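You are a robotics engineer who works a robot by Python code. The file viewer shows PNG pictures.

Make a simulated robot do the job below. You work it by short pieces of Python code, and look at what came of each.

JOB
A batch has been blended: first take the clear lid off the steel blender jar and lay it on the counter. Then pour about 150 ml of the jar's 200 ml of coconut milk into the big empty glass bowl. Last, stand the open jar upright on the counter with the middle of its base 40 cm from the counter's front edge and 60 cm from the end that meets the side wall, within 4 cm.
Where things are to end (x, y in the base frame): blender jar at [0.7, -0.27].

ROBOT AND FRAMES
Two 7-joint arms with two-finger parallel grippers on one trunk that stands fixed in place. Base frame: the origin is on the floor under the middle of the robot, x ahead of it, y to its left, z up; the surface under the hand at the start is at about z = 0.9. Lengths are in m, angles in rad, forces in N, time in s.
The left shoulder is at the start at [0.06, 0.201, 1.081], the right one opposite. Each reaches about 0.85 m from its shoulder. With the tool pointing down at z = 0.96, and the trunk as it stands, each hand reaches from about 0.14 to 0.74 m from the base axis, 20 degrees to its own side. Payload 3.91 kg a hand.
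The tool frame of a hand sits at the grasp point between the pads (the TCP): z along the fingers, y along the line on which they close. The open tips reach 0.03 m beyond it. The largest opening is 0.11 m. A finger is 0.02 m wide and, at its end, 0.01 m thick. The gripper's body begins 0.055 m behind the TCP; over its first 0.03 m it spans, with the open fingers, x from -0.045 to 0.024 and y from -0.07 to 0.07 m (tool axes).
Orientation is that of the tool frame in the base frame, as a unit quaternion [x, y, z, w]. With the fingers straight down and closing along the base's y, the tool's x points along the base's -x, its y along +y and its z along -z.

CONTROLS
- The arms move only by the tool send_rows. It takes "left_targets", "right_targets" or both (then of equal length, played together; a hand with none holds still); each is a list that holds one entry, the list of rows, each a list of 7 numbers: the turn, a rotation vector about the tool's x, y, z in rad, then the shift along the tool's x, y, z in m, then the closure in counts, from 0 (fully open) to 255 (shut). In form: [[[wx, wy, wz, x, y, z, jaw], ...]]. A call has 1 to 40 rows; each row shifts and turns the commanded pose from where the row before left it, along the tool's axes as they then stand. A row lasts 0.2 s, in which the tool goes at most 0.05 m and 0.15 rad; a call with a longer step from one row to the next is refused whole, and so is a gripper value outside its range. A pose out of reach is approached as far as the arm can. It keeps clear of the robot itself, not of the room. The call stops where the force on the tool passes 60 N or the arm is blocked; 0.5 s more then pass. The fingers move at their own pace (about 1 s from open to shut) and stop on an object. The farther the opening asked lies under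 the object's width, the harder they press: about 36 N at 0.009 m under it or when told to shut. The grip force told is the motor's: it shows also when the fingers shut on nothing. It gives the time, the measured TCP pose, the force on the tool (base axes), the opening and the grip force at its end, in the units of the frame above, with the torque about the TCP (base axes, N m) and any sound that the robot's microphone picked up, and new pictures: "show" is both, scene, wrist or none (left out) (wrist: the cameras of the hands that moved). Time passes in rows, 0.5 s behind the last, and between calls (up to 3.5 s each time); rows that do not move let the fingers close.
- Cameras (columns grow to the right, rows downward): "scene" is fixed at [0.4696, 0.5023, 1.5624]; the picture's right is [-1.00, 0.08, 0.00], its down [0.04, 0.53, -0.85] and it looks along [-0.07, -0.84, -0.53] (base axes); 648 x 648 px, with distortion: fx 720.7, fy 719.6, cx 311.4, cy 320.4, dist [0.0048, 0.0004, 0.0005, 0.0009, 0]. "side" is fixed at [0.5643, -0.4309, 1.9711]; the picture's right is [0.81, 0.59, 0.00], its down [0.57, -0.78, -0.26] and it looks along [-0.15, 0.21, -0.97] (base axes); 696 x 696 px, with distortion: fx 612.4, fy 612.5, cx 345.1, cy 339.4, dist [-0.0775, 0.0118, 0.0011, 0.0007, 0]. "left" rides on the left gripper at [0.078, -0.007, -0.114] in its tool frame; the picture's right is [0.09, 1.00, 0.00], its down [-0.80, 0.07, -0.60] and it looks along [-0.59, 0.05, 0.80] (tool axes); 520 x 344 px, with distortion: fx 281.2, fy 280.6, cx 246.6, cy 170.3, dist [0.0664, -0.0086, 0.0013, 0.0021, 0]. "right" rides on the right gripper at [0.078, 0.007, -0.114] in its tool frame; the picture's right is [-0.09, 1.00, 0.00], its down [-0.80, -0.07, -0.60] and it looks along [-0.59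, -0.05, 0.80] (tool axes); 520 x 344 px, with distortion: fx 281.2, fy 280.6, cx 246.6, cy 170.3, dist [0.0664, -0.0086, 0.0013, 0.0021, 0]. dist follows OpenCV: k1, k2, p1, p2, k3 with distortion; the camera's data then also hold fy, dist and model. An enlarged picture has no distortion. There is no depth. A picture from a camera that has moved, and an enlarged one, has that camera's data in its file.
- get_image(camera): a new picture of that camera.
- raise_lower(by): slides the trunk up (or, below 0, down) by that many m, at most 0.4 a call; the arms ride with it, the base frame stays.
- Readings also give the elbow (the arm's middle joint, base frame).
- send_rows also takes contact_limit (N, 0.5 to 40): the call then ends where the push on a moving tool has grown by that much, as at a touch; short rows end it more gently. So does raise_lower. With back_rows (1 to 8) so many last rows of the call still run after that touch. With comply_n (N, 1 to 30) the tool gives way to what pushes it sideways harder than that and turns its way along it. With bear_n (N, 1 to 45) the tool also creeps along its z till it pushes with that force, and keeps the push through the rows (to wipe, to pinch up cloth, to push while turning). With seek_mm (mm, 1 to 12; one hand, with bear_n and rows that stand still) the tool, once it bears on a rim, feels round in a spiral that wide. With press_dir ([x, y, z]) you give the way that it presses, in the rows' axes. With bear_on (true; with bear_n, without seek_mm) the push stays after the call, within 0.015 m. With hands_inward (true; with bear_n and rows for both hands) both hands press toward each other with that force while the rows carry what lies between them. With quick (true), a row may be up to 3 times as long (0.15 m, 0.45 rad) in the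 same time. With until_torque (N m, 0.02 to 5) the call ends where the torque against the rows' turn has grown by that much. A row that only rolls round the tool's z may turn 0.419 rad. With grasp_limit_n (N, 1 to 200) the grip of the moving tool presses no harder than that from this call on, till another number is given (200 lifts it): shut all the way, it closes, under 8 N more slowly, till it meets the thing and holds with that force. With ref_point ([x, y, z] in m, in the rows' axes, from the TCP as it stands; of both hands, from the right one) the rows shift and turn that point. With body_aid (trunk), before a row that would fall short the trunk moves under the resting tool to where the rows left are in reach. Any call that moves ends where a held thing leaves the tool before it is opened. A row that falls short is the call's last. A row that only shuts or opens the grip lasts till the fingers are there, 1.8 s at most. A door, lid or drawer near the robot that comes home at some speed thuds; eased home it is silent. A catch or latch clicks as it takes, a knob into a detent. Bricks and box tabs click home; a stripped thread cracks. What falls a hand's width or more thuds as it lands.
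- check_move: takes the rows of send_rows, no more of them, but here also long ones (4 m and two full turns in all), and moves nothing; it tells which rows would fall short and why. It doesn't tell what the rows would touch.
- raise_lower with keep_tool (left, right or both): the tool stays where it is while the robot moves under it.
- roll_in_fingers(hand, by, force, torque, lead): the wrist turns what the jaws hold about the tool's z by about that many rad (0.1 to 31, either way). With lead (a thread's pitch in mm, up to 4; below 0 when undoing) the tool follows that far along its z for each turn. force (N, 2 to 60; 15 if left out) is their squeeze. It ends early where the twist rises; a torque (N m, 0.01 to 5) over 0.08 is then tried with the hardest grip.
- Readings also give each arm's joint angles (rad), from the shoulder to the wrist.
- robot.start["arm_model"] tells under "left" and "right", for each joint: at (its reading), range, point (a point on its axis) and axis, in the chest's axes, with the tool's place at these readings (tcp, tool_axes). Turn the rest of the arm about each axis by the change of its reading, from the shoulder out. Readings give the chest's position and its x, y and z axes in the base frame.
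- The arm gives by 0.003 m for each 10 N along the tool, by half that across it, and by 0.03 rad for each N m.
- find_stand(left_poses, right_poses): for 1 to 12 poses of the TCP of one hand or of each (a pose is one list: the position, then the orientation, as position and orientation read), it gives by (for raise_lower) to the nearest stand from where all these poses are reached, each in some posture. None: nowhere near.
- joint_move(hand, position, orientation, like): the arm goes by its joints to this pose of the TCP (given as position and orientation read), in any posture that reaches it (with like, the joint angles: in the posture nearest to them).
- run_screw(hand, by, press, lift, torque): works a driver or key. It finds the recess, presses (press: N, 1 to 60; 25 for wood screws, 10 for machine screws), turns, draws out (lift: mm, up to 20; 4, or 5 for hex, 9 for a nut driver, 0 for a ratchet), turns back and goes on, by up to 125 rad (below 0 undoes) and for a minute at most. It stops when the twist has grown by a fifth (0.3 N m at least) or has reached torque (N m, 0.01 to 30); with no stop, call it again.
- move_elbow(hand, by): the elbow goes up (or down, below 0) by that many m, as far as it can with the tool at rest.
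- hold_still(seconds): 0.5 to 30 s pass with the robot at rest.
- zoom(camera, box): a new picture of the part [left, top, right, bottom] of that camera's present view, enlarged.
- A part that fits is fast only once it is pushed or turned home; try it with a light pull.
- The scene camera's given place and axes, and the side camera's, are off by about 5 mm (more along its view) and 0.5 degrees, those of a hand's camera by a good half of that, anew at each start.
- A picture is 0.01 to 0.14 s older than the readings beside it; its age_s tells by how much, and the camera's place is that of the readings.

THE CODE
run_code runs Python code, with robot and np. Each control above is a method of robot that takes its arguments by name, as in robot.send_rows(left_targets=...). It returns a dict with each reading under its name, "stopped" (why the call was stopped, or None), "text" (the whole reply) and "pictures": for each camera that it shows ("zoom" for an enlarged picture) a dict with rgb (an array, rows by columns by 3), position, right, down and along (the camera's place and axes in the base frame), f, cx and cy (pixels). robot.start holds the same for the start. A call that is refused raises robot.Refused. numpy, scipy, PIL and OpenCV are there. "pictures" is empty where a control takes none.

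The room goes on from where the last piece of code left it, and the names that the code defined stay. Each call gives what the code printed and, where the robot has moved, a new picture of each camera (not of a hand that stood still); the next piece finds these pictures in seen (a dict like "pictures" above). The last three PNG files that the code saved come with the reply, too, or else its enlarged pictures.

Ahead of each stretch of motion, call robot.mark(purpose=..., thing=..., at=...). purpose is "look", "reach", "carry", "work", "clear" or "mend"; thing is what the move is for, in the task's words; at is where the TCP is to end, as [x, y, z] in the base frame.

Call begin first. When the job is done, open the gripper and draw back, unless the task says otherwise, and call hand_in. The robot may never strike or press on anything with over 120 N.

Request:
begin()

```text
The code runs in /workdir/runs/start0.
time: 0.0
left_position: [0.3774, 0.0176, 1.2137]
left_orientation: [0.0, 1.0, 0.0, -0.001]
left_force: [0.3, -0.5, -0.7]
left_ft_torque: [-0.02, 0.01, -0.02]
left_finger_gap: 0.11
left_finger_force: 0.1
left_joint angles: [-0.853, 0.368, -0.159, 1.401, -0.209, 1.604, 0.716]
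left_elbow: [0.1384, 0.2244, 1.4076]
right_position: [0.3702, -0.2502, 1.2335]
right_orientation: [0.001, 1.0, 0.0, -0.001]
right_force: [-0.2, 0.1, -0.4]
right_ft_torque: [0.0, 0.03, -0.01]
right_finger_gap: 0.11
right_finger_force: 0.0
right_joint angles: [0.194, 0.019, 0.452, 1.506, -0.349, 1.702, 0.227]
right_elbow: [0.0647, -0.3169, 1.3975]
trunk travel left (down, up): [-0.525, 0.065]
chest position: [0.0023, 0.0004, 1.0796]
chest axes: [[1.0, -0.0002, -0.0013], [0.0002, 1.0, 0.0006], [0.0013, -0.0006, 1.0]]
at 0 s; pictures: scene, right, left, side
```

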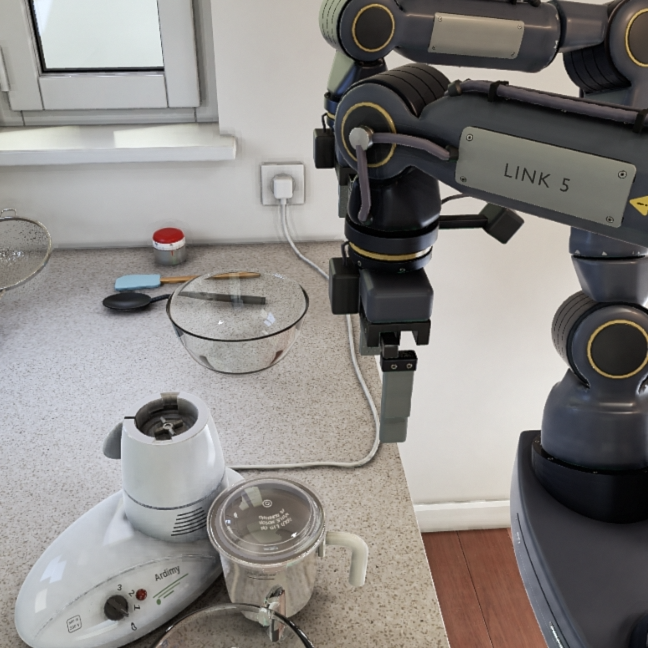

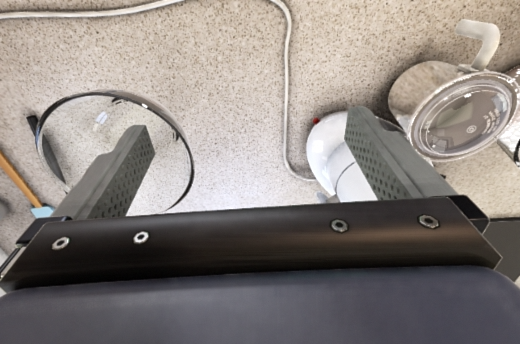

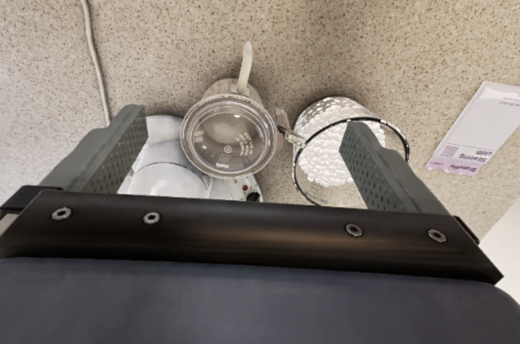

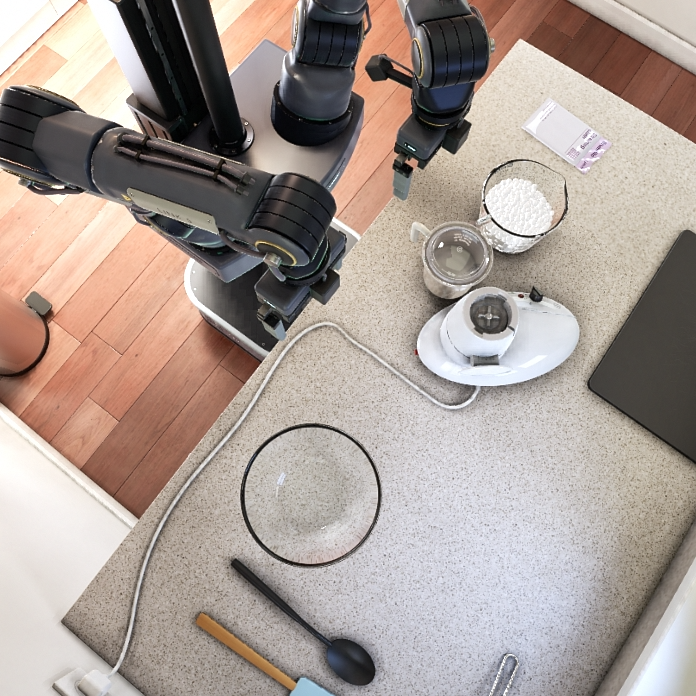

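```python
import numpy as np, cv2, json
from PIL import Image
print(robot.start.keys())
for k,v in robot.start['pictures'].items():
    print(k,{a:(b if a!='rgb' else b.shape) for a,b in v.items()})
print(robot.start['arm_model'])
z1=robot.zoom(camera='scene',box=[180,450,400,648])
z2=robot.zoom(camera='side',box=[390,190,520,320])
z3=robot.zoom(camera='left',box=[160,30,320,190])
for z in (z1,z2,z3):
    print({a:(b if a!='rgb' else b.shape) for a,b in z['pictures']['zoom'].items()})
```

```text
dict_keys(['stopped', 'text', 'time', 'left_position', 'left_orientation', 'left_force', 'left_ft_torque', 'left_finger_gap', 'left_finger_force', 'left_joint angles', 'left_elbow', 'right_position', 'right_orientation', 'right_force', 'right_ft_torque', 'right_finger_gap', 'right_finger_force', 'right_joint angles', 'right_elbow', 'trunk travel left (down, up)', 'chest position', 'chest axes', 'pictures', 'arm_model'])
scene {'position': array([0.4696, 0.5023, 1.5624]), 'right': array([-0.9967,  0.0812,  0.    ]), 'down': array([ 0.0433,  0.5318, -0.8458]), 'along': array([-0.0687, -0.843 , -0.5335]), 'f': 720.7, 'cx': 311.4, 'cy': 320.4, 'fy': 719.6, 'dist': array([0.0048, 0.0004, 0.0005, 0.0009, 0.    ]), 'model': 'radial', 'age_s': 0.033, 'rgb': (648, 648, 3)}
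right {'position': array([ 0.2911, -0.243 ,  1.3485]), 'right': array([0.088 , 0.9961, 0.002 ]), 'down': array([ 0.8016, -0.072 ,  0.5935]), 'along': array([ 0.5914, -0.0506, -0.8049]), 'f': 281.2, 'cx': 246.6, 'cy': 170.3, 'fy': 280.6, 'dist': array([ 0.0664, -0.0086,  0.0013,  0.0021,  0.    ]), 'model': 'radial', 'age_s': 0.043, 'rgb': (344, 520, 3)}
left {'position': array([0.2987, 0.0107, 1.3275]), 'right': array([-8.810e-02,  9.961e-01, -1.000e-04]), 'down': array([0.8006, 0.0708, 0.595 ]), 'along': array([ 0.5927,  0.0523, -0.8037]), 'f': 281.2, 'cx': 246.6, 'cy': 170.3, 'fy': 280.6, 'dist': array([ 0.0664, -0.0086,  0.0013,  0.0021,  0.    ]), 'model': 'radial', 'age_s': 0.026, 'rgb': (344, 520, 3)}
side {'position': array([ 0.5643, -0.4309,  1.9711]), 'right': array([0.8081, 0.5891, 0.    ]), 'down': array([ 0.569 , -0.7805, -0.2587]), 'along': array([-0.1524,  0.2091, -0.9659]), 'f': 612.4, 'cx': 345.1, 'cy': 339.4, 'fy': 612.5, 'dist': array([-0.0775,  0.0118,  0.0011,  0.0007,  0.    ]), 'model': 'radial', 'age_s': 0.029, 'rgb': (696, 696, 3)}
{'left': {'at': [-0.85329, 0.36826, -0.159, 1.40185, -0.20909, 1.60396, 0.71506], 'range': [[-2.25147, 2.25147], [-1.46608, 2.05949], [-2.56563, 2.56563], [0.03491, 2.6529], [-2.86234, 2.86234], [-2.00713, 2.00713], [-3.00197, 3.00197]], 'point': [[0.0588, 0.1467, -0.151], [0.0586, 0.202, 0.0002], [0.0825, 0.2087, 0.0985], [0.1382, 0.2242, 0.3279], [0.2135, 0.1588, 0.3314], [0.3736, 0.0197, 0.3388], [0.3737, 0.0196, 0.2688]], 'axis': [[-0.0012, 0.3434, 0.9392], [0.7538, 0.6175, -0.2248], [-0.2354, -0.0657, -0.9697], [0.6472, 0.7338, -0.2068], [-0.7544, 0.6555, -0.0347], [0.6559, 0.7548, 0.0006], [-0.0016, 0.0006, 1.0]], 'slides': [False, False, False, False, False, False, False], 'tcp': [0.3739, 0.0196, 0.1338], 'tool_axes':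 [[-1.0, 0.0003, -0.0016], [0.0003, 1.0, -0.0006], [0.0016, -0.0006, -1.0]]}, 'right': {'at': [0.19426, 0.01902, 0.45134, 1.50622, -0.34854, 1.70239, 0.22707], 'range': [[-2.25147, 2.25147], [-1.46608, 2.05949], [-2.56563, 2.56563], [0.03491, 2.6529], [-2.86234, 2.86234], [-2.00713, 2.00713], [-3.00197, 3.00197]], 'point': [[0.0588, -0.1457, -0.1508], [0.0586, -0.2008, 0.0004], [0.0604, -0.2359, 0.0955], [0.0645, -0.3177, 0.3175], [0.161, -0.2955, 0.3308], [0.3659, -0.2484, 0.3589], [0.366, -0.2484, 0.2889]], 'axis': [[0.0012, 0.3424, -0.9396], [0.1926, 0.9219, 0.3362], [0.0174, -0.3458, 0.9382], [-0.2547, 0.9058, 0.3386], [0.966, 0.222, 0.1326], [-0.224, 0.9746, 0.0], [0.0014, 0.0003, -1.0]], 'slides': [False, False, False, False, False, False, False], 'tcp': [0.3662, -0.2483, 0.1539], 'tool_axes': [[-1.0, 0.0011, -0.0014], [0.0011, 1.0, 0.0003], [0.0014, 0.0003, -1.0]]}}
{'position': array([0.4696, 0.5023, 1.5624]), 'right': array([-0.9967,  0.0812,  0.    ]), 'down': array([ 0.0433,  0.5318, -0.8458]), 'along': array([-0.0687, -0.843 , -0.5335]), 'f': 2123.6, 'cx': 387.1, 'cy': -347.1, 'age_s': 0.033, 'rgb': (648, 648, 3)}
{'position': array([ 0.5643, -0.4309,  1.9711]), 'right': array([0.8081, 0.5891, 0.    ]), 'down': array([ 0.569 , -0.7805, -0.2587]), 'along': array([-0.1524,  0.2091, -0.9659]), 'f': 3230.9, 'cx': -237.2, 'cy': 797.7, 'age_s': 0.029, 'rgb': (696, 696, 3)}
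{'position': array([0.2987, 0.0107, 1.3275]), 'right': array([-8.810e-02,  9.961e-01, -1.000e-04]), 'down': array([0.8006, 0.0708, 0.595 ]), 'along': array([ 0.5927,  0.0523, -0.8037]), 'f': 615.1, 'cx': 274.5, 'cy': 303.3, 'age_s': 0.026, 'rgb': (347, 520, 3)}
at 0 s; pictures: 002_zoom.png, 003_zoom.png, 004_zoom.png
```

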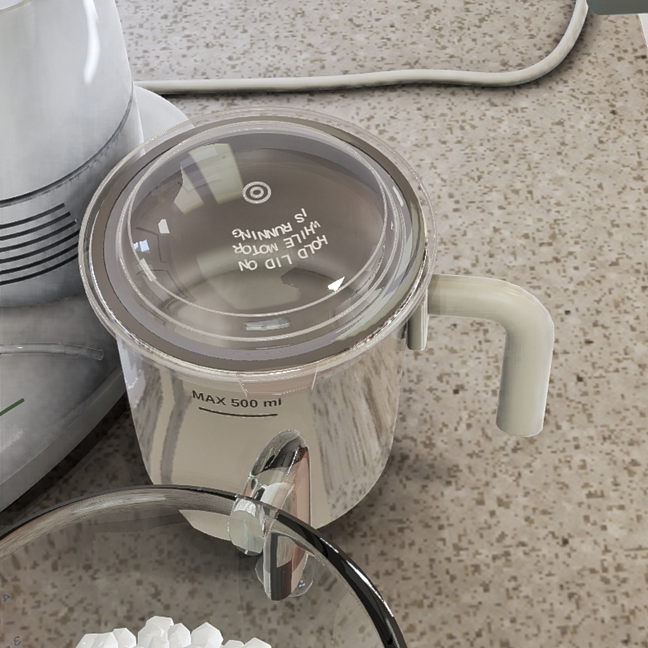

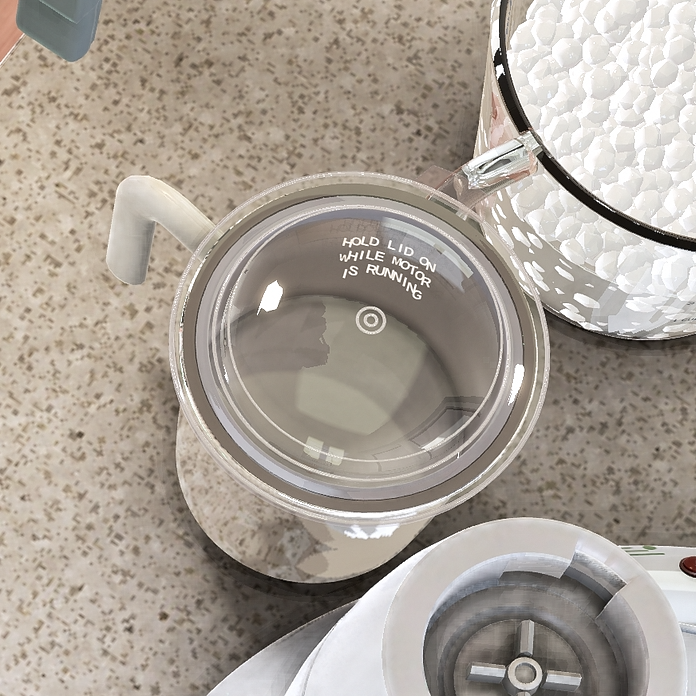

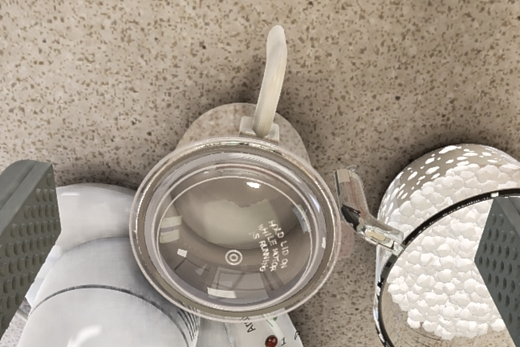

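```python
from scipy.spatial.transform import Rotation as Rot
from scipy.optimize import least_squares
def ray(c,u,v):
    if 'dist' in c and c.get('dist') is not None:
        K=np.array([[c['f'],0,c['cx']],[0,c.get('fy',c['f']),c['cy']],[0,0,1]])
        x,y=cv2.undistortPoints(np.array([[[u,v]]],float),K,np.array(c['dist']))[0,0]
    else:
        x,y=(u-c['cx'])/c['f'],(v-c['cy'])/c['f']
    d=x*np.array(c['right'])+y*np.array(c['down'])+np.array(c['along'])
    return np.array(c['position']),d/np.linalg.norm(d)
def proj(c,P):
    P=np.atleast_2d(P)-c['position']
    X=np.stack([P@c['right'],P@c['down'],P@c['along']],1)
    if 'dist' in c:
        K=np.array([[c['f'],0,c['cx']],[0,c.get('fy',c['f']),c['cy']],[0,0,1]])
        return cv2.projectPoints(X,np.zeros(3),np.zeros(3),K,np.array(c['dist']))[0][:,0]
    return np.stack([c['f']*X[:,0]/X[:,2]+c['cx'],c['f']*X[:,1]/X[:,2]+c['cy']],1)
def onz(c,u,v,z):
    o,d=ray(c,u,v); return o+d*(z-o[2])/d[2]
def tri(*obs):
    A=np.zeros((3,3));b=np.zeros(3);R=[]
    for c,u,v in obs:
        o,d=ray(c,u,v);M=np.eye(3)-np.outer(d,d);A+=M;b+=M@o;R.append((o,M))
    p=np.linalg.solve(A,b)
    return p.round(4),[round(float(np.linalg.norm(M@(p-o))),4) for o,M in R]
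S0=robot.start['pictures']
Z1,Z2,Z3=[z['pictures']['zoom'] for z in (z1,z2,z3)]
print('lid logo',tri((Z1,257,192),(Z2,371,320),(Z3,233,257)))
print('lid logo',tri((Z1,257,192),(Z2,371,320)),tri((Z1,257,192),(Z3,233,257)),tri((Z2,371,320),(Z3,233,257)))
print('handle bottom',tri((Z1,519,427),(Z2,126,272),(Z3,277,33)))
z4=robot.zoom(camera='right',box=[370,0,520,170]); Z4=z4['pictures']['zoom']
z5=robot.zoom(camera='scene',box=[140,230,340,400]); Z5=z5['pictures']['zoom']
z6=robot.zoom(camera='side',box=[220,400,410,590]); Z6=z6['pictures']['zoom']
```

```text
lid logo (array([0.4768, 0.005 , 1.0426]), [0.0051, 0.003, 0.0025])
lid logo (array([0.4758, 0.0056, 1.0407]), [0.0039, 0.0039]) (array([0.4745, 0.0057, 1.0448]), [0.0035, 0.0035]) (array([0.4796, 0.0043, 1.0429]), [0.0005, 0.0005])
handle bottom (array([0.3875, 0.0208, 0.9331]), [0.0038, 0.0036, 0.0008])
at 0 s; pictures: 005_zoom.png, 006_zoom.png, 007_zoom.png
```

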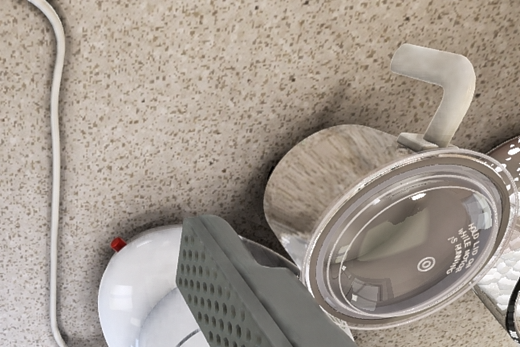

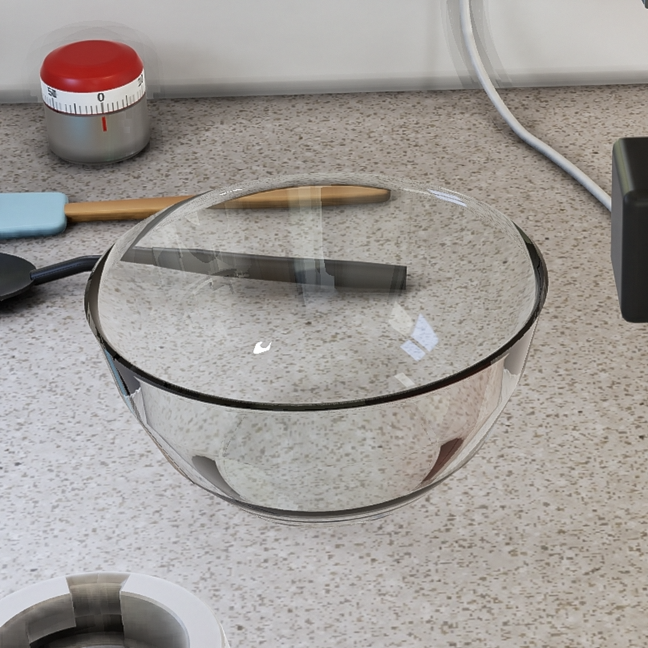

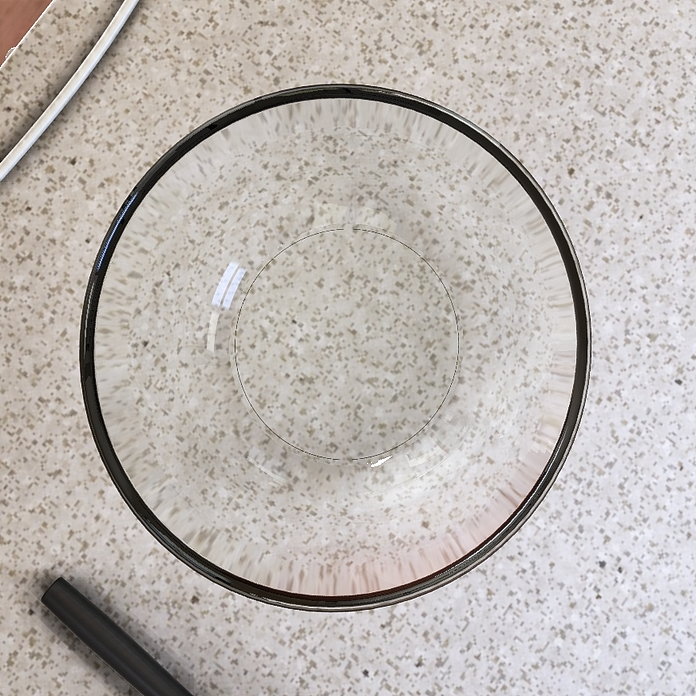

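```python
za=robot.zoom(camera='scene',box=[200,465,335,600]); ZA=za['pictures']['zoom']
zb=robot.zoom(camera='scene',box=[280,500,388,608]); ZB=zb['pictures']['zoom']
zc=robot.zoom(camera='left',box=[170,85,290,185]); ZC=zc['pictures']['zoom']
zd=robot.zoom(camera='right',box=[400,55,520,170]); ZD=zd['pictures']['zoom']
def save(c,name,s=2,pts=None,curves=None):
    im=cv2.resize(c['rgb'],None,fx=s,fy=s,interpolation=cv2.INTER_CUBIC).copy()
    cols=[(255,0,0),(0,200,0),(0,0,255),(255,0,255),(0,200,200),(255,140,0)]
    if curves is not None:
        for i,P in enumerate(curves):
            for u,v in proj(c,P):
                cv2.circle(im,(int(round((u+.5)*s-.5)),int(round((v+.5)*s-.5))),1,cols[i%6],-1)
    Image.fromarray(im).save(name)
save(ZA,'a.png',1.5);save(ZC,'c.png',2);save(ZD,'d.png',2)
```

```text
at 0 s; pictures: a.png, c.png, d.png
```

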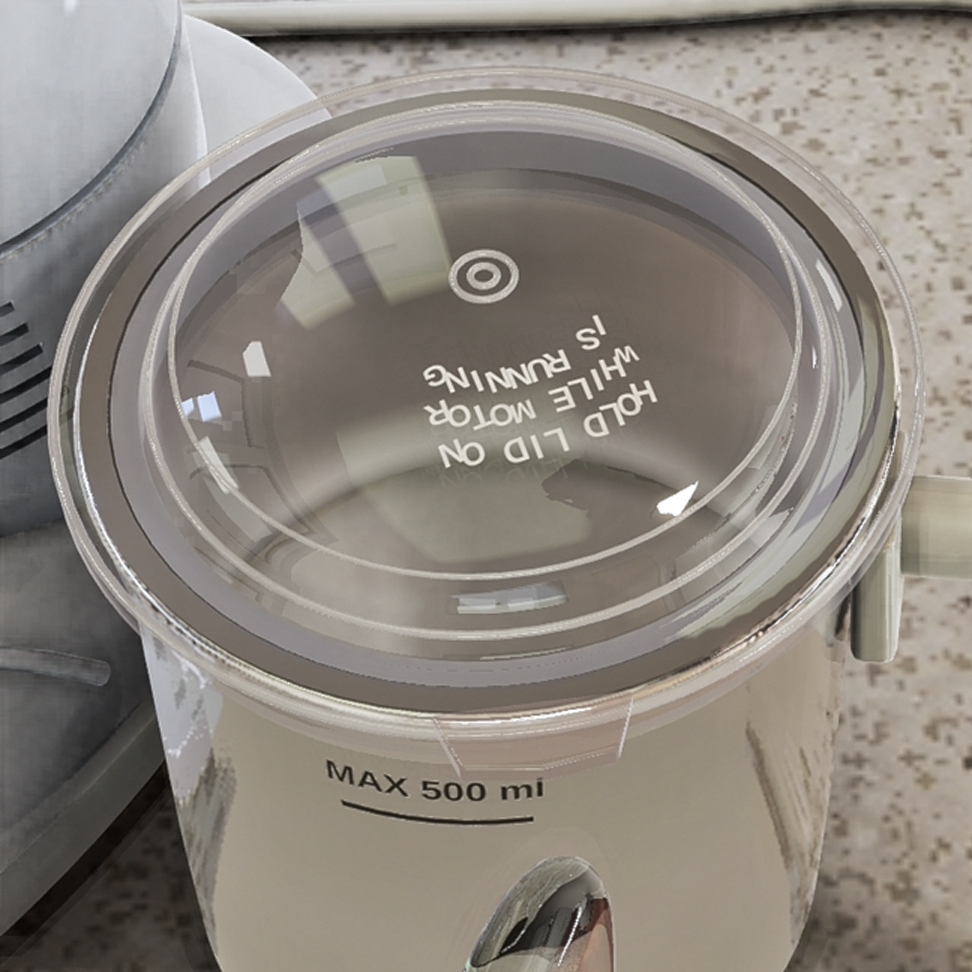

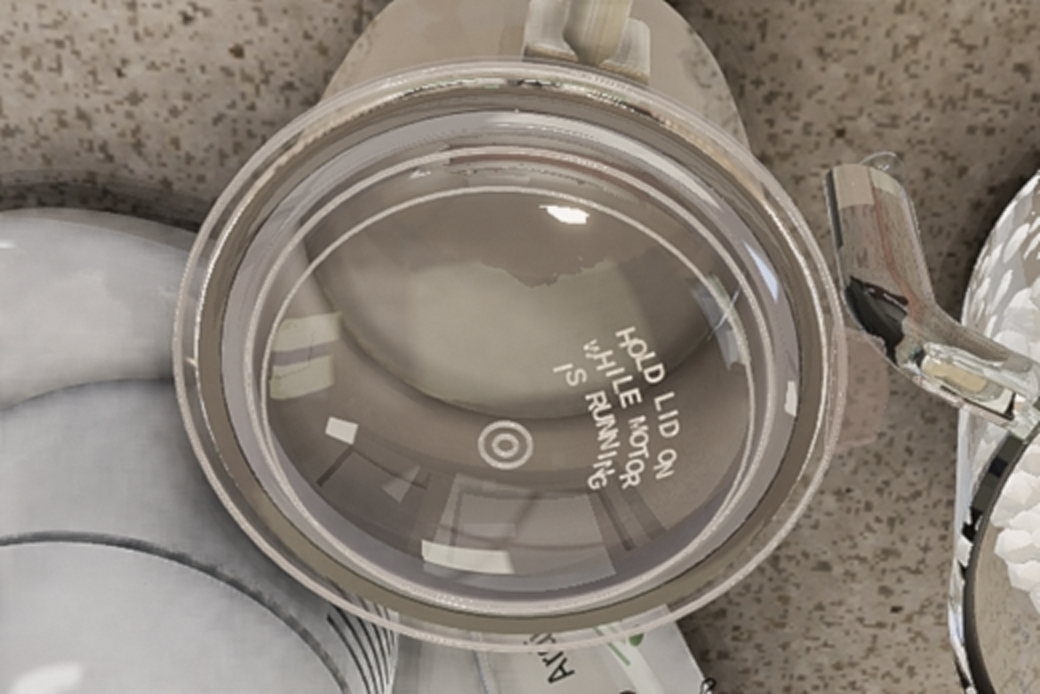

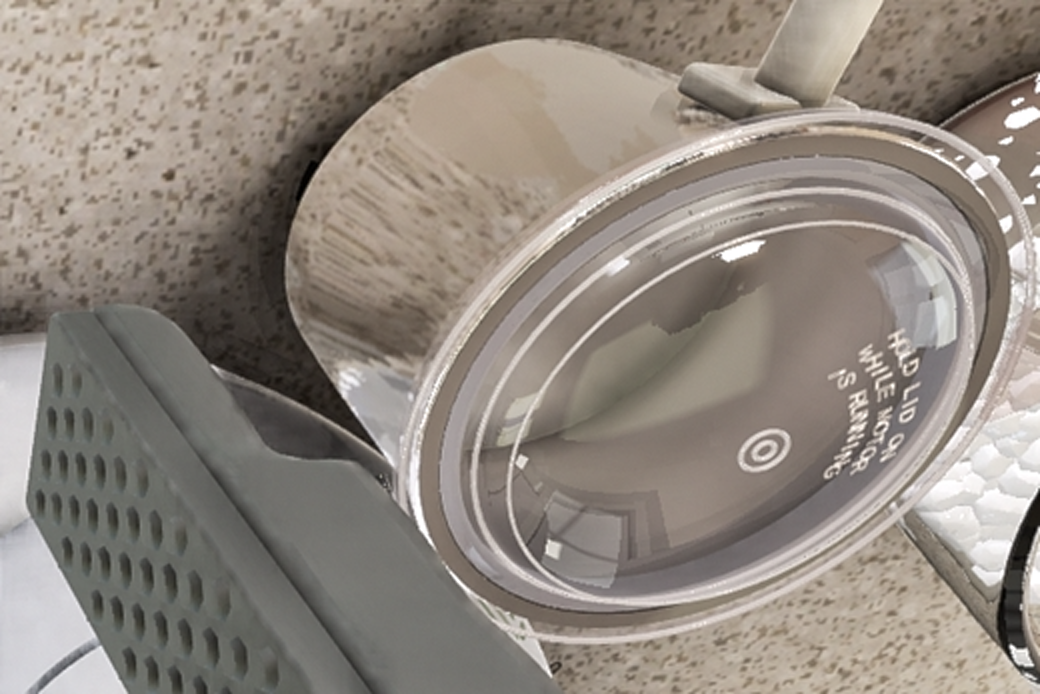

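```python
def rectify(c,z,x0,x1,y0,y1,res=0.001):
    xs=np.arange(x0,x1,res);ys=np.arange(y0,y1,res)
    X,Y=np.meshgrid(xs,ys,indexing='ij')
    P=np.stack([X.ravel(),Y.ravel(),np.full(X.size,z)],1)
    uv=proj(c,P).reshape(X.shape+(2,)).astype(np.float32)
    return cv2.remap(c['rgb'],uv[...,0],uv[...,1],cv2.INTER_LINEAR),uv
ims={}
for k in S0:
    ims[k]=rectify(S0[k],0.9,0.25,0.95,-0.9,0.45)
Image.fromarray(np.vstack([ims['side'][0][::-1,::-1],ims['scene'][0][::-1,::-1]])).save('a.png')
Image.fromarray(np.vstack([ims['left'][0][::-1,::-1],ims['right'][0][::-1,::-1]])).save('b.png')
```

```text
at 0 s; pictures: a.png, b.png
```

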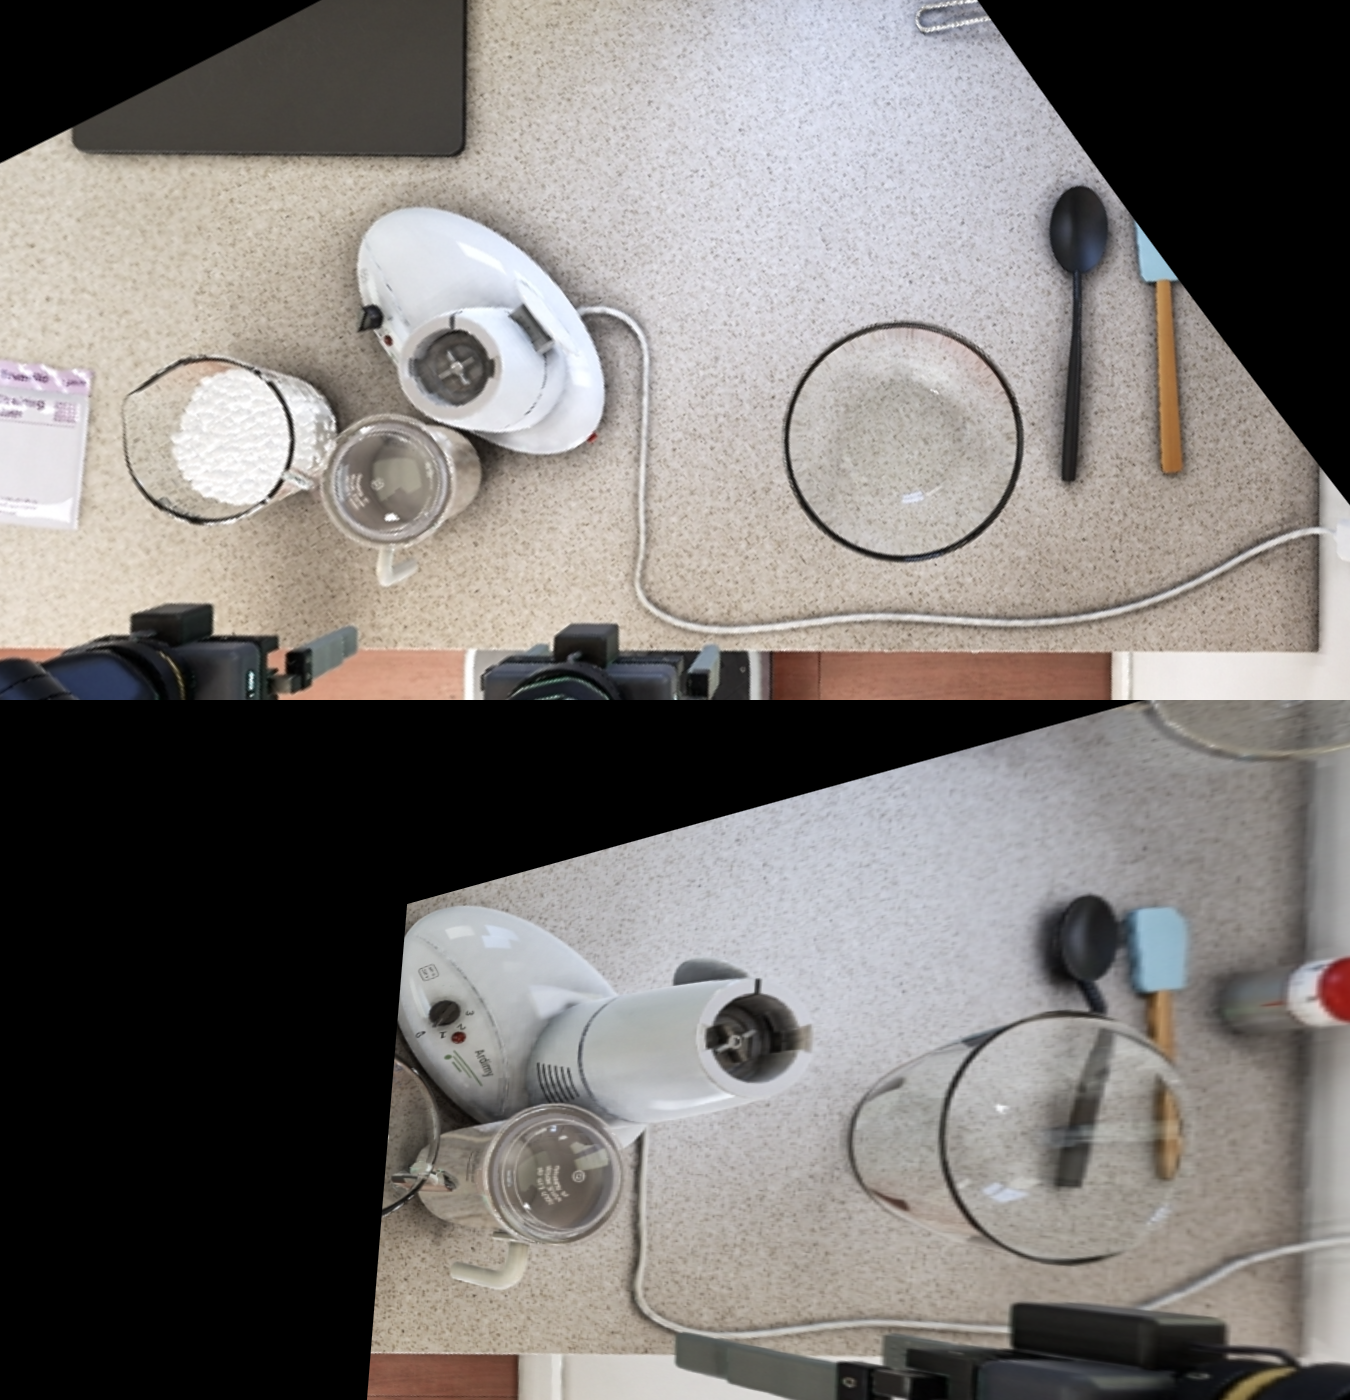

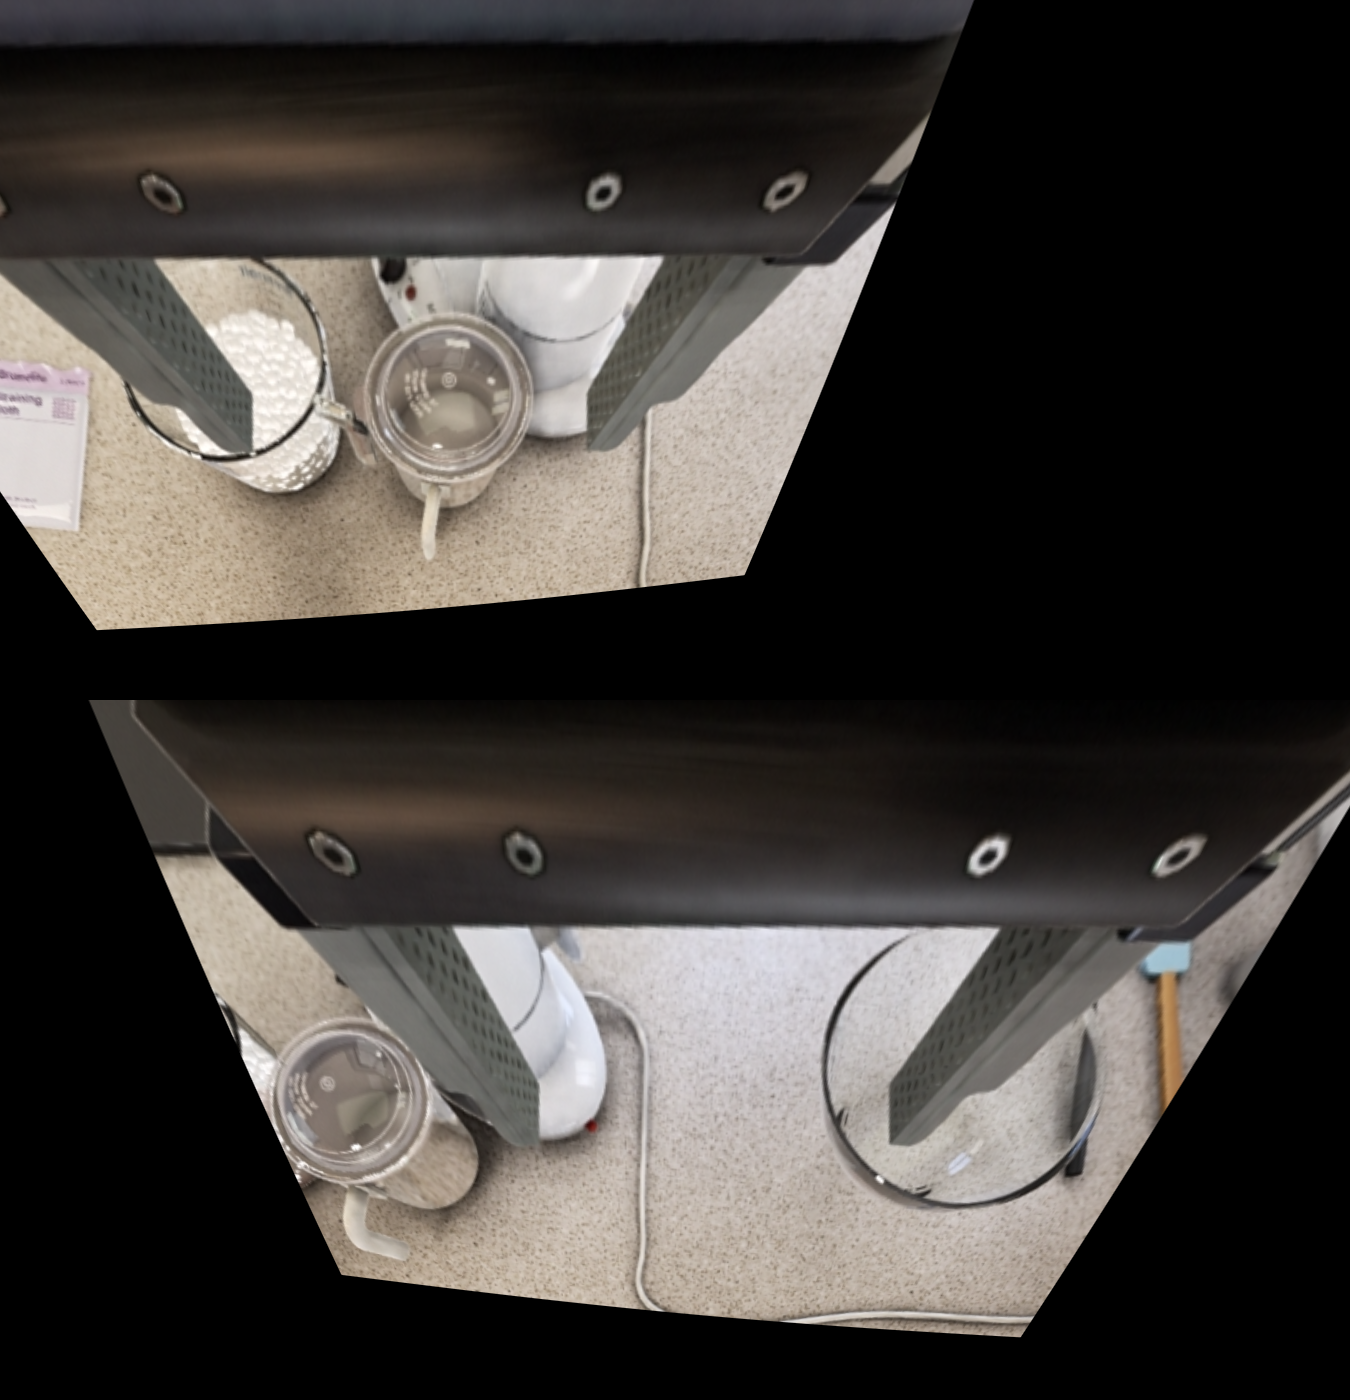

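```python
def hp(im):
    g=cv2.cvtColor(im,cv2.COLOR_RGB2GRAY).astype(np.float32)
    return cv2.GaussianBlur(g,(0,0),1.0)-cv2.GaussianBlur(g,(0,0),5)
def matches(A,B,step=30,h=22,sr=16,thr=0.5):
    (a,ua),(b,ub)=A,B
    ga,gb=hp(a),hp(b);out=[]
    for i in range(h+sr,a.shape[0]-h-sr,step):
        for j in range(h+sr,a.shape[1]-h-sr,step):
            pa=a[i-h:i+h+1,j-h:j+h+1];pb=b[i-h:i+h+1,j-h:j+h+1]
            if pa.max(2).min()<40 or pb.max(2).min()<40: continue
            t=ga[i-h:i+h+1,j-h:j+h+1]
            if t.std()<1.5 or t.std()>11: continue
            r=cv2.matchTemplate(gb[i-h-sr:i+h+sr+1,j-h-sr:j+h+sr+1],t,cv2.TM_CCOEFF_NORMED)
            m=r.max();k,l=np.unravel_index(r.argmax(),r.shape)
            if m<thr or k in(0,2*sr) or l in (0,2*sr): continue
            dk=0.5*(r[k-1,l]-r[k+1,l])/(r[k-1,l]-2*m+r[k+1,l]);dl=0.5*(r[k,l-1]-r[k,l+1])/(r[k,l-1]-2*m+r[k,l+1])
            ii,jj=i+k-sr+dk,j+l-sr+dl
            p=[float(cv2.getRectSubPix(np.ascontiguousarray(ub[...,q]),(1,1),(float(jj),float(ii)))[0,0]) for q in (0,1)]
            out.append((ua[i,j].astype(float),np.array(p),m,ii-i,jj-j))
    return out
M={}
for a,b in [('side','scene'),('side','left'),('side','right'),('left','right'),('scene','right'),('scene','left')]:
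    M[a,b]=matches(ims[a],ims[b])
    if M[a,b]:
        d=np.array([m[3:] for m in M[a,b]]);print(a,b,len(d),np.median(d,0),d.std(0))
```

```text
side scene 141 [-9.28235033  5.3476218 ] [2.22971473 2.7865392 ]
side left 63 [ 1.87941738 -1.68655461] [3.58142257 3.07176562]
side right 77 [0.55303496 0.16455963] [2.18962205 1.587933  ]
left right 34 [-2.9526346   1.64859658] [0.85393196 3.01655414]
scene right 60 [ 8.09713991 -6.02541317] [2.10969651 2.29574297]
scene left 17 [10.31918737 -6.47970206] [2.00762397 1.05204155]
at 0 s; pictures: none, as the robot has not moved
```

```python
names=['scene','side','left','right']
def adj(c,p):
    c=dict(c);R=Rot.from_rotvec(p[3:6]).as_matrix()
    c['position']=np.array(c['position'])+p[:3]
    for k in('right','down','along'):c[k]=R@np.array(c[k])
    return c
def rays(c,uv):
    uv=np.array(uv,float).reshape(-1,2)
    if 'dist' in c:
        K=np.array([[c['f'],0,c['cx']],[0,c.get('fy',c['f']),c['cy']],[0,0,1]])
        xy=cv2.undistortPoints(uv[:,None,:],K,np.array(c['dist']))[:,0]
    else: xy=(uv-[c['cx'],c['cy']])/c['f']
    d=xy[:,:1]*c['right']+xy[:,1:]*c['down']+c['along']
    return d/np.linalg.norm(d,axis=1,keepdims=True)
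def onzs(c,uv,z):
    d=rays(c,uv);return c['position']+d*((z-c['position'][2])/d[:,2:])
def px(u,v,s): return ((u+.5)/s-.5,(v+.5)/s-.5)
logo=[('scene',ZA,px(483,275,1.5)),('side',Z2,(371,320)),('left',ZC,px(504,444,2)),('right',ZD,px(764,450,2))]
def res(x):
    C={n:adj(S0[n],x[6*i:6*i+6]) for i,n in enumerate(names)};z=x[24];r=[]
    for (a,b),m in M.items():
        if not m: continue
        A=onzs(C[a],[q[0] for q in m],z);B=onzs(C[b],[q[1] for q in m],z)
        r.append(((A-B)[:,:2]/0.0007).ravel())
    for n,c,uv in logo:
        i=names.index(n);o,d=ray(adj(c,x[6*i:6*i+6]),*uv);e=x[25:28]-o
        r.append((e-d*(e@d))/0.0004)
    for i,n in enumerate(names):
        k=1 if i<2 else 0.55
        r.append(x[6*i:6*i+3]/(0.004*k));r.append(x[6*i+3:6*i+6]/(0.006*k))
    return np.concatenate(r)
x0=np.r_[np.zeros(24),0.9,0.478,0.005,1.042]
sol=least_squares(res,x0,loss='soft_l1',x_scale=0.001)
print(sol.x[:24].reshape(4,6).round(4),sol.x[24:],np.median(abs(sol.fun)))
CAL={n:sol.x[6*i:6*i+6] for i,n in enumerate(names)}
ZT=sol.x[24]
A_=adj(ZA,CAL['scene']);B_=adj(Z2,CAL['side']);C_=adj(ZC,CAL['left']);D_=adj(ZD,CAL['right'])
def fitcirc(obs,x0):
    def f(x):
        return np.concatenate([np.linalg.norm(onzs(c,uv,x[2])[:,:2]-x[:2],axis=1)-x[3] for c,uv in obs])
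    s=least_squares(f,x0);return s.x.round(4),round(float(np.std(s.fun)),5)
def L(l,s):return [px(u,v,s) for u,v in l]
print('flange',fitcirc([(A_,L([(49,420),(500,66),(922,400),(210,155),(800,165),(100,595)],1.5)),(B_,[(168,350),(550,355),(360,172),(360,524)]),(C_,L([(173,355),(520,61),(520,651),(846,380)],2)),(D_,L([(830,109),(600,642),(393,480),(1036,250)],2))],[.478,.005,1.01,.06]))
print('ring up',fitcirc([(A_,L([(171,345),(490,577),(798,345),(300,537),(700,514)],1.5)),(C_,L([(510,189),(267,390),(749,400),(350,232),(680,255)],2)),(D_,L([(800,222),(509,480),(600,320)],2))],[.478,.005,1.03,.045]))
print('ring low',fitcirc([(A_,L([(148,400),(490,637),(829,385),(300,595),(700,579)],1.5)),(C_,L([(510,148),(252,370),(765,370),(350,193),(680,205)],2)),(D_,L([(800,189),(474,470),(600,273)],2))],[.478,.005,1.02,.045]))
print('jar inner rim',fitcirc([(A_,L([(108,420),(490,661),(490,100),(868,400)],1.5)),(C_,L([(520,110),(221,360),(802,370),(510,619)],2)),(D_,L([(830,157),(440,480),(590,615),(1007,260)],2))],[.478,.005,1.02,.05]))
B5=adj(Z5,CAL['scene']);B6=adj(Z6,CAL['side'])
print('bowl rim',fitcirc([(B5,[(84,300),(310,410),(548,275),(320,173),(150,381),(480,367)]),(B6,[(80,350),(340,84),(592,345),(335,611),(153,164),(519,530)])],[.51,-.45,1.0,.1]))
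```

```text
[[-0.0025 -0.0112 -0.     -0.0024  0.001   0.0093]
 [-0.0029  0.0059 -0.0141  0.0007  0.0015  0.0047]
 [ 0.0029 -0.0018  0.0022 -0.0001  0.0104 -0.0039]
 [-0.0004  0.0021 -0.0004 -0.0003 -0.0023 -0.    ]] [0.91070635 0.47433854 0.00143307 1.05081873] 0.14340150645057526
flange (array([0.4745, 0.0014, 1.0307, 0.0589]), 0.00058)
ring up (array([0.4737, 0.0018, 1.0407, 0.0413]), 0.00045)
ring low (array([0.4734, 0.0019, 1.0343, 0.0449]), 0.00055)
jar inner rim (array([0.4731, 0.0018, 1.0343, 0.0505]), 0.00087)
bowl rim (array([ 0.5106, -0.4444,  1.0117,  0.1067]), 0.00073)
at 0 s; pictures: none, as the robot has not moved
```

```python
def pose(r,h):
    return np.array(r[h+'_position']),Rot.from_quat(r[h+'_orientation'])
def tipbox(p,R,gap=0.11):
    P=[]
    for s in(-1,1):
        for y in(gap/2,gap/2+0.01):
            for x in np.linspace(-.01,.01,9):P.append([x,s*y,0.03])
        for x in(-.01,.01):
            for y in np.linspace(gap/2,gap/2+.01,5):P.append([x,s*y,0.03])
            for z in np.linspace(0,.03,8):P.append([x,s*gap/2,z])
    return p+R.apply(P)
TL=tipbox(*pose(robot.start,'left'));TR=tipbox(*pose(robot.start,'right'))
q1=robot.zoom(camera='scene',box=[330,320,460,450])['pictures']['zoom']
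q2=robot.zoom(camera='side',box=[240,120,460,340])['pictures']['zoom']
save(adj(q1,CAL['scene']),'a.png',1.5,curves=[TL,TR])
save(adj(q2,CAL['side']),'b.png',1.5,curves=[TL,TR])
save(adj(S0['left'],CAL['left']),'c.png',2.5,curves=[TL])
```

```text
at 0 s; pictures: a.png, b.png, c.png
```

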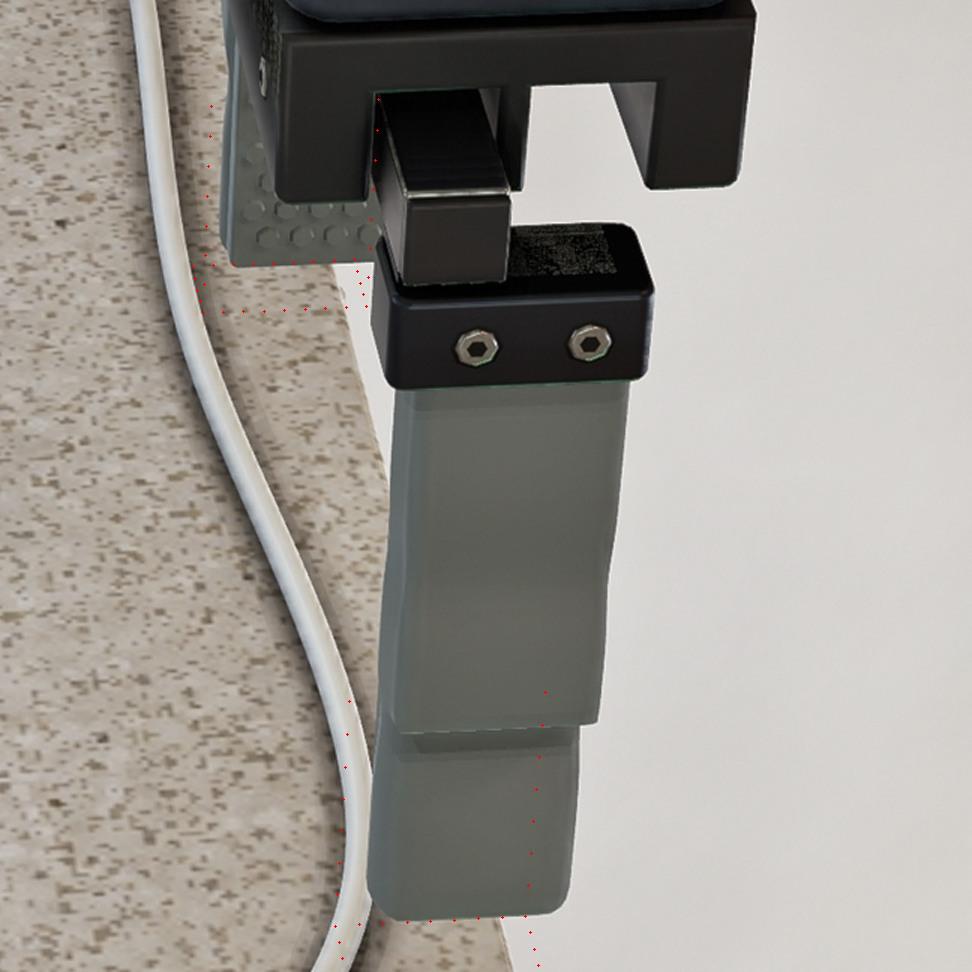

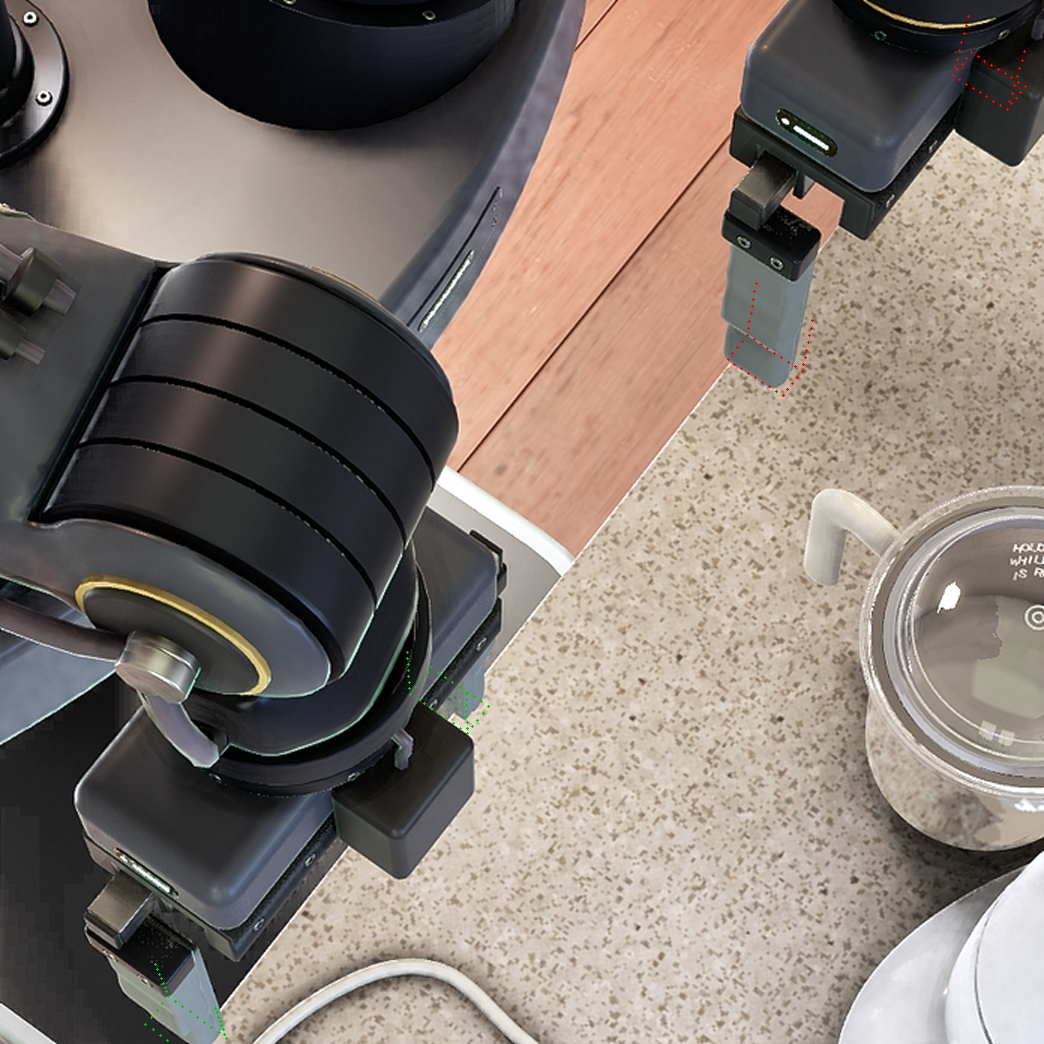

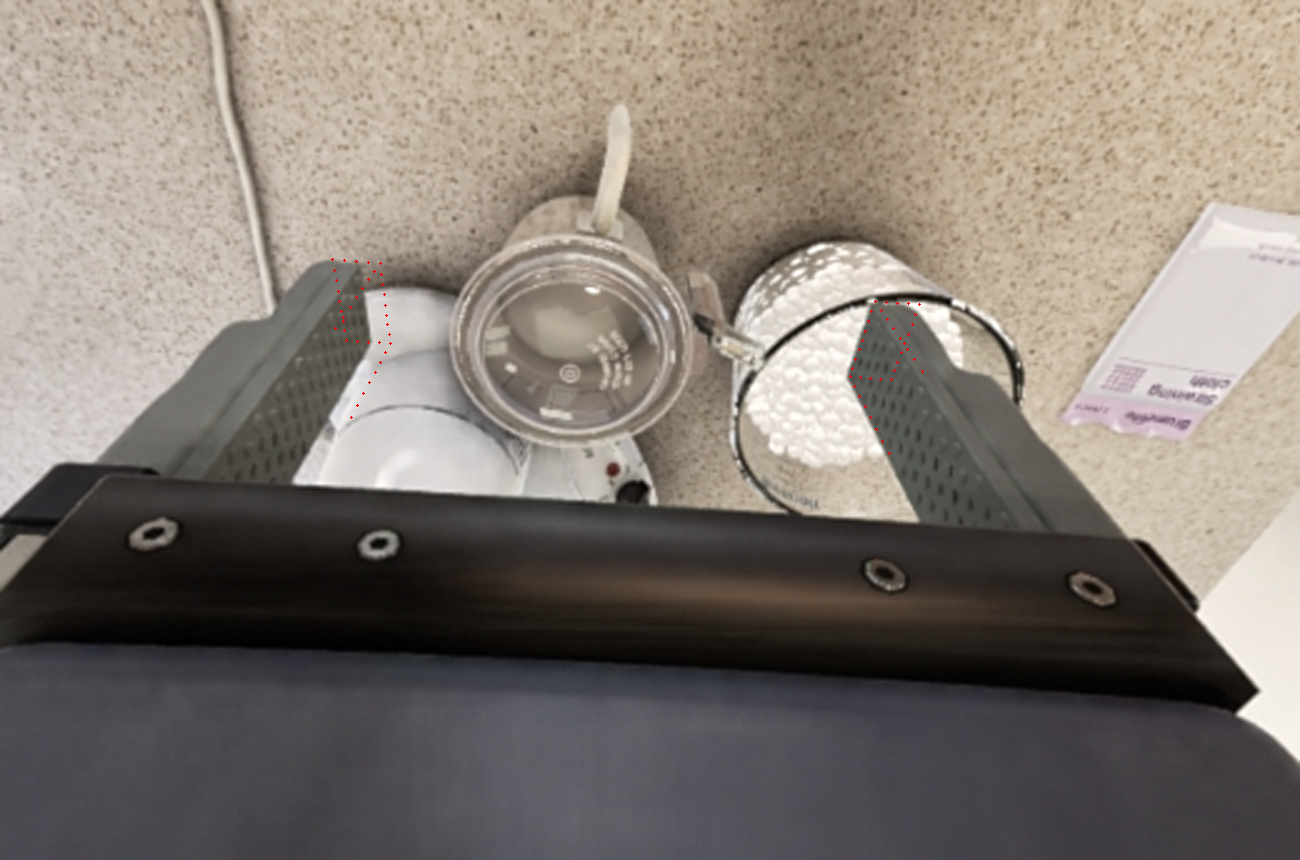

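```python
qL=robot.zoom(camera='left',box=[100,85,190,175])['pictures']['zoom']
qL2=robot.zoom(camera='left',box=[320,100,410,190])['pictures']['zoom']
qR=robot.zoom(camera='right',box=[100,105,190,195])['pictures']['zoom']
qR2=robot.zoom(camera='right',box=[320,85,410,175])['pictures']['zoom']
def mk(c,P,s=1.3):
    im=cv2.resize(c['rgb'],None,fx=s,fy=s,interpolation=cv2.INTER_CUBIC).copy()
    for u,v in proj(c,P): cv2.circle(im,(int(round((u+.5)*s-.5)),int(round((v+.5)*s-.5))),1,(255,0,0),-1)
    return im
Image.fromarray(np.vstack([np.hstack([mk(qL,TL,1),mk(qL2,TL,1)]),np.hstack([mk(qR,TR,1),mk(qR2,TR,1)])])).save('a.png')
print([q['rgb'].shape for q in(qL,qL2,qR,qR2)])
q3=robot.zoom(camera='side',box=[350,130,466,246])['pictures']['zoom']
q4=robot.zoom(camera='side',box=[230,260,346,376])['pictures']['zoom']
Image.fromarray(np.hstack([mk(q3,TL,1),mk(q4,TR,1)])).save('b.png')
save(q1,'c.png',1.5,curves=[TL,TR])
```

```text
[(347, 520, 3), (347, 520, 3), (347, 520, 3), (347, 520, 3)]
at 0 s; pictures: a.png, b.png, c.png
```

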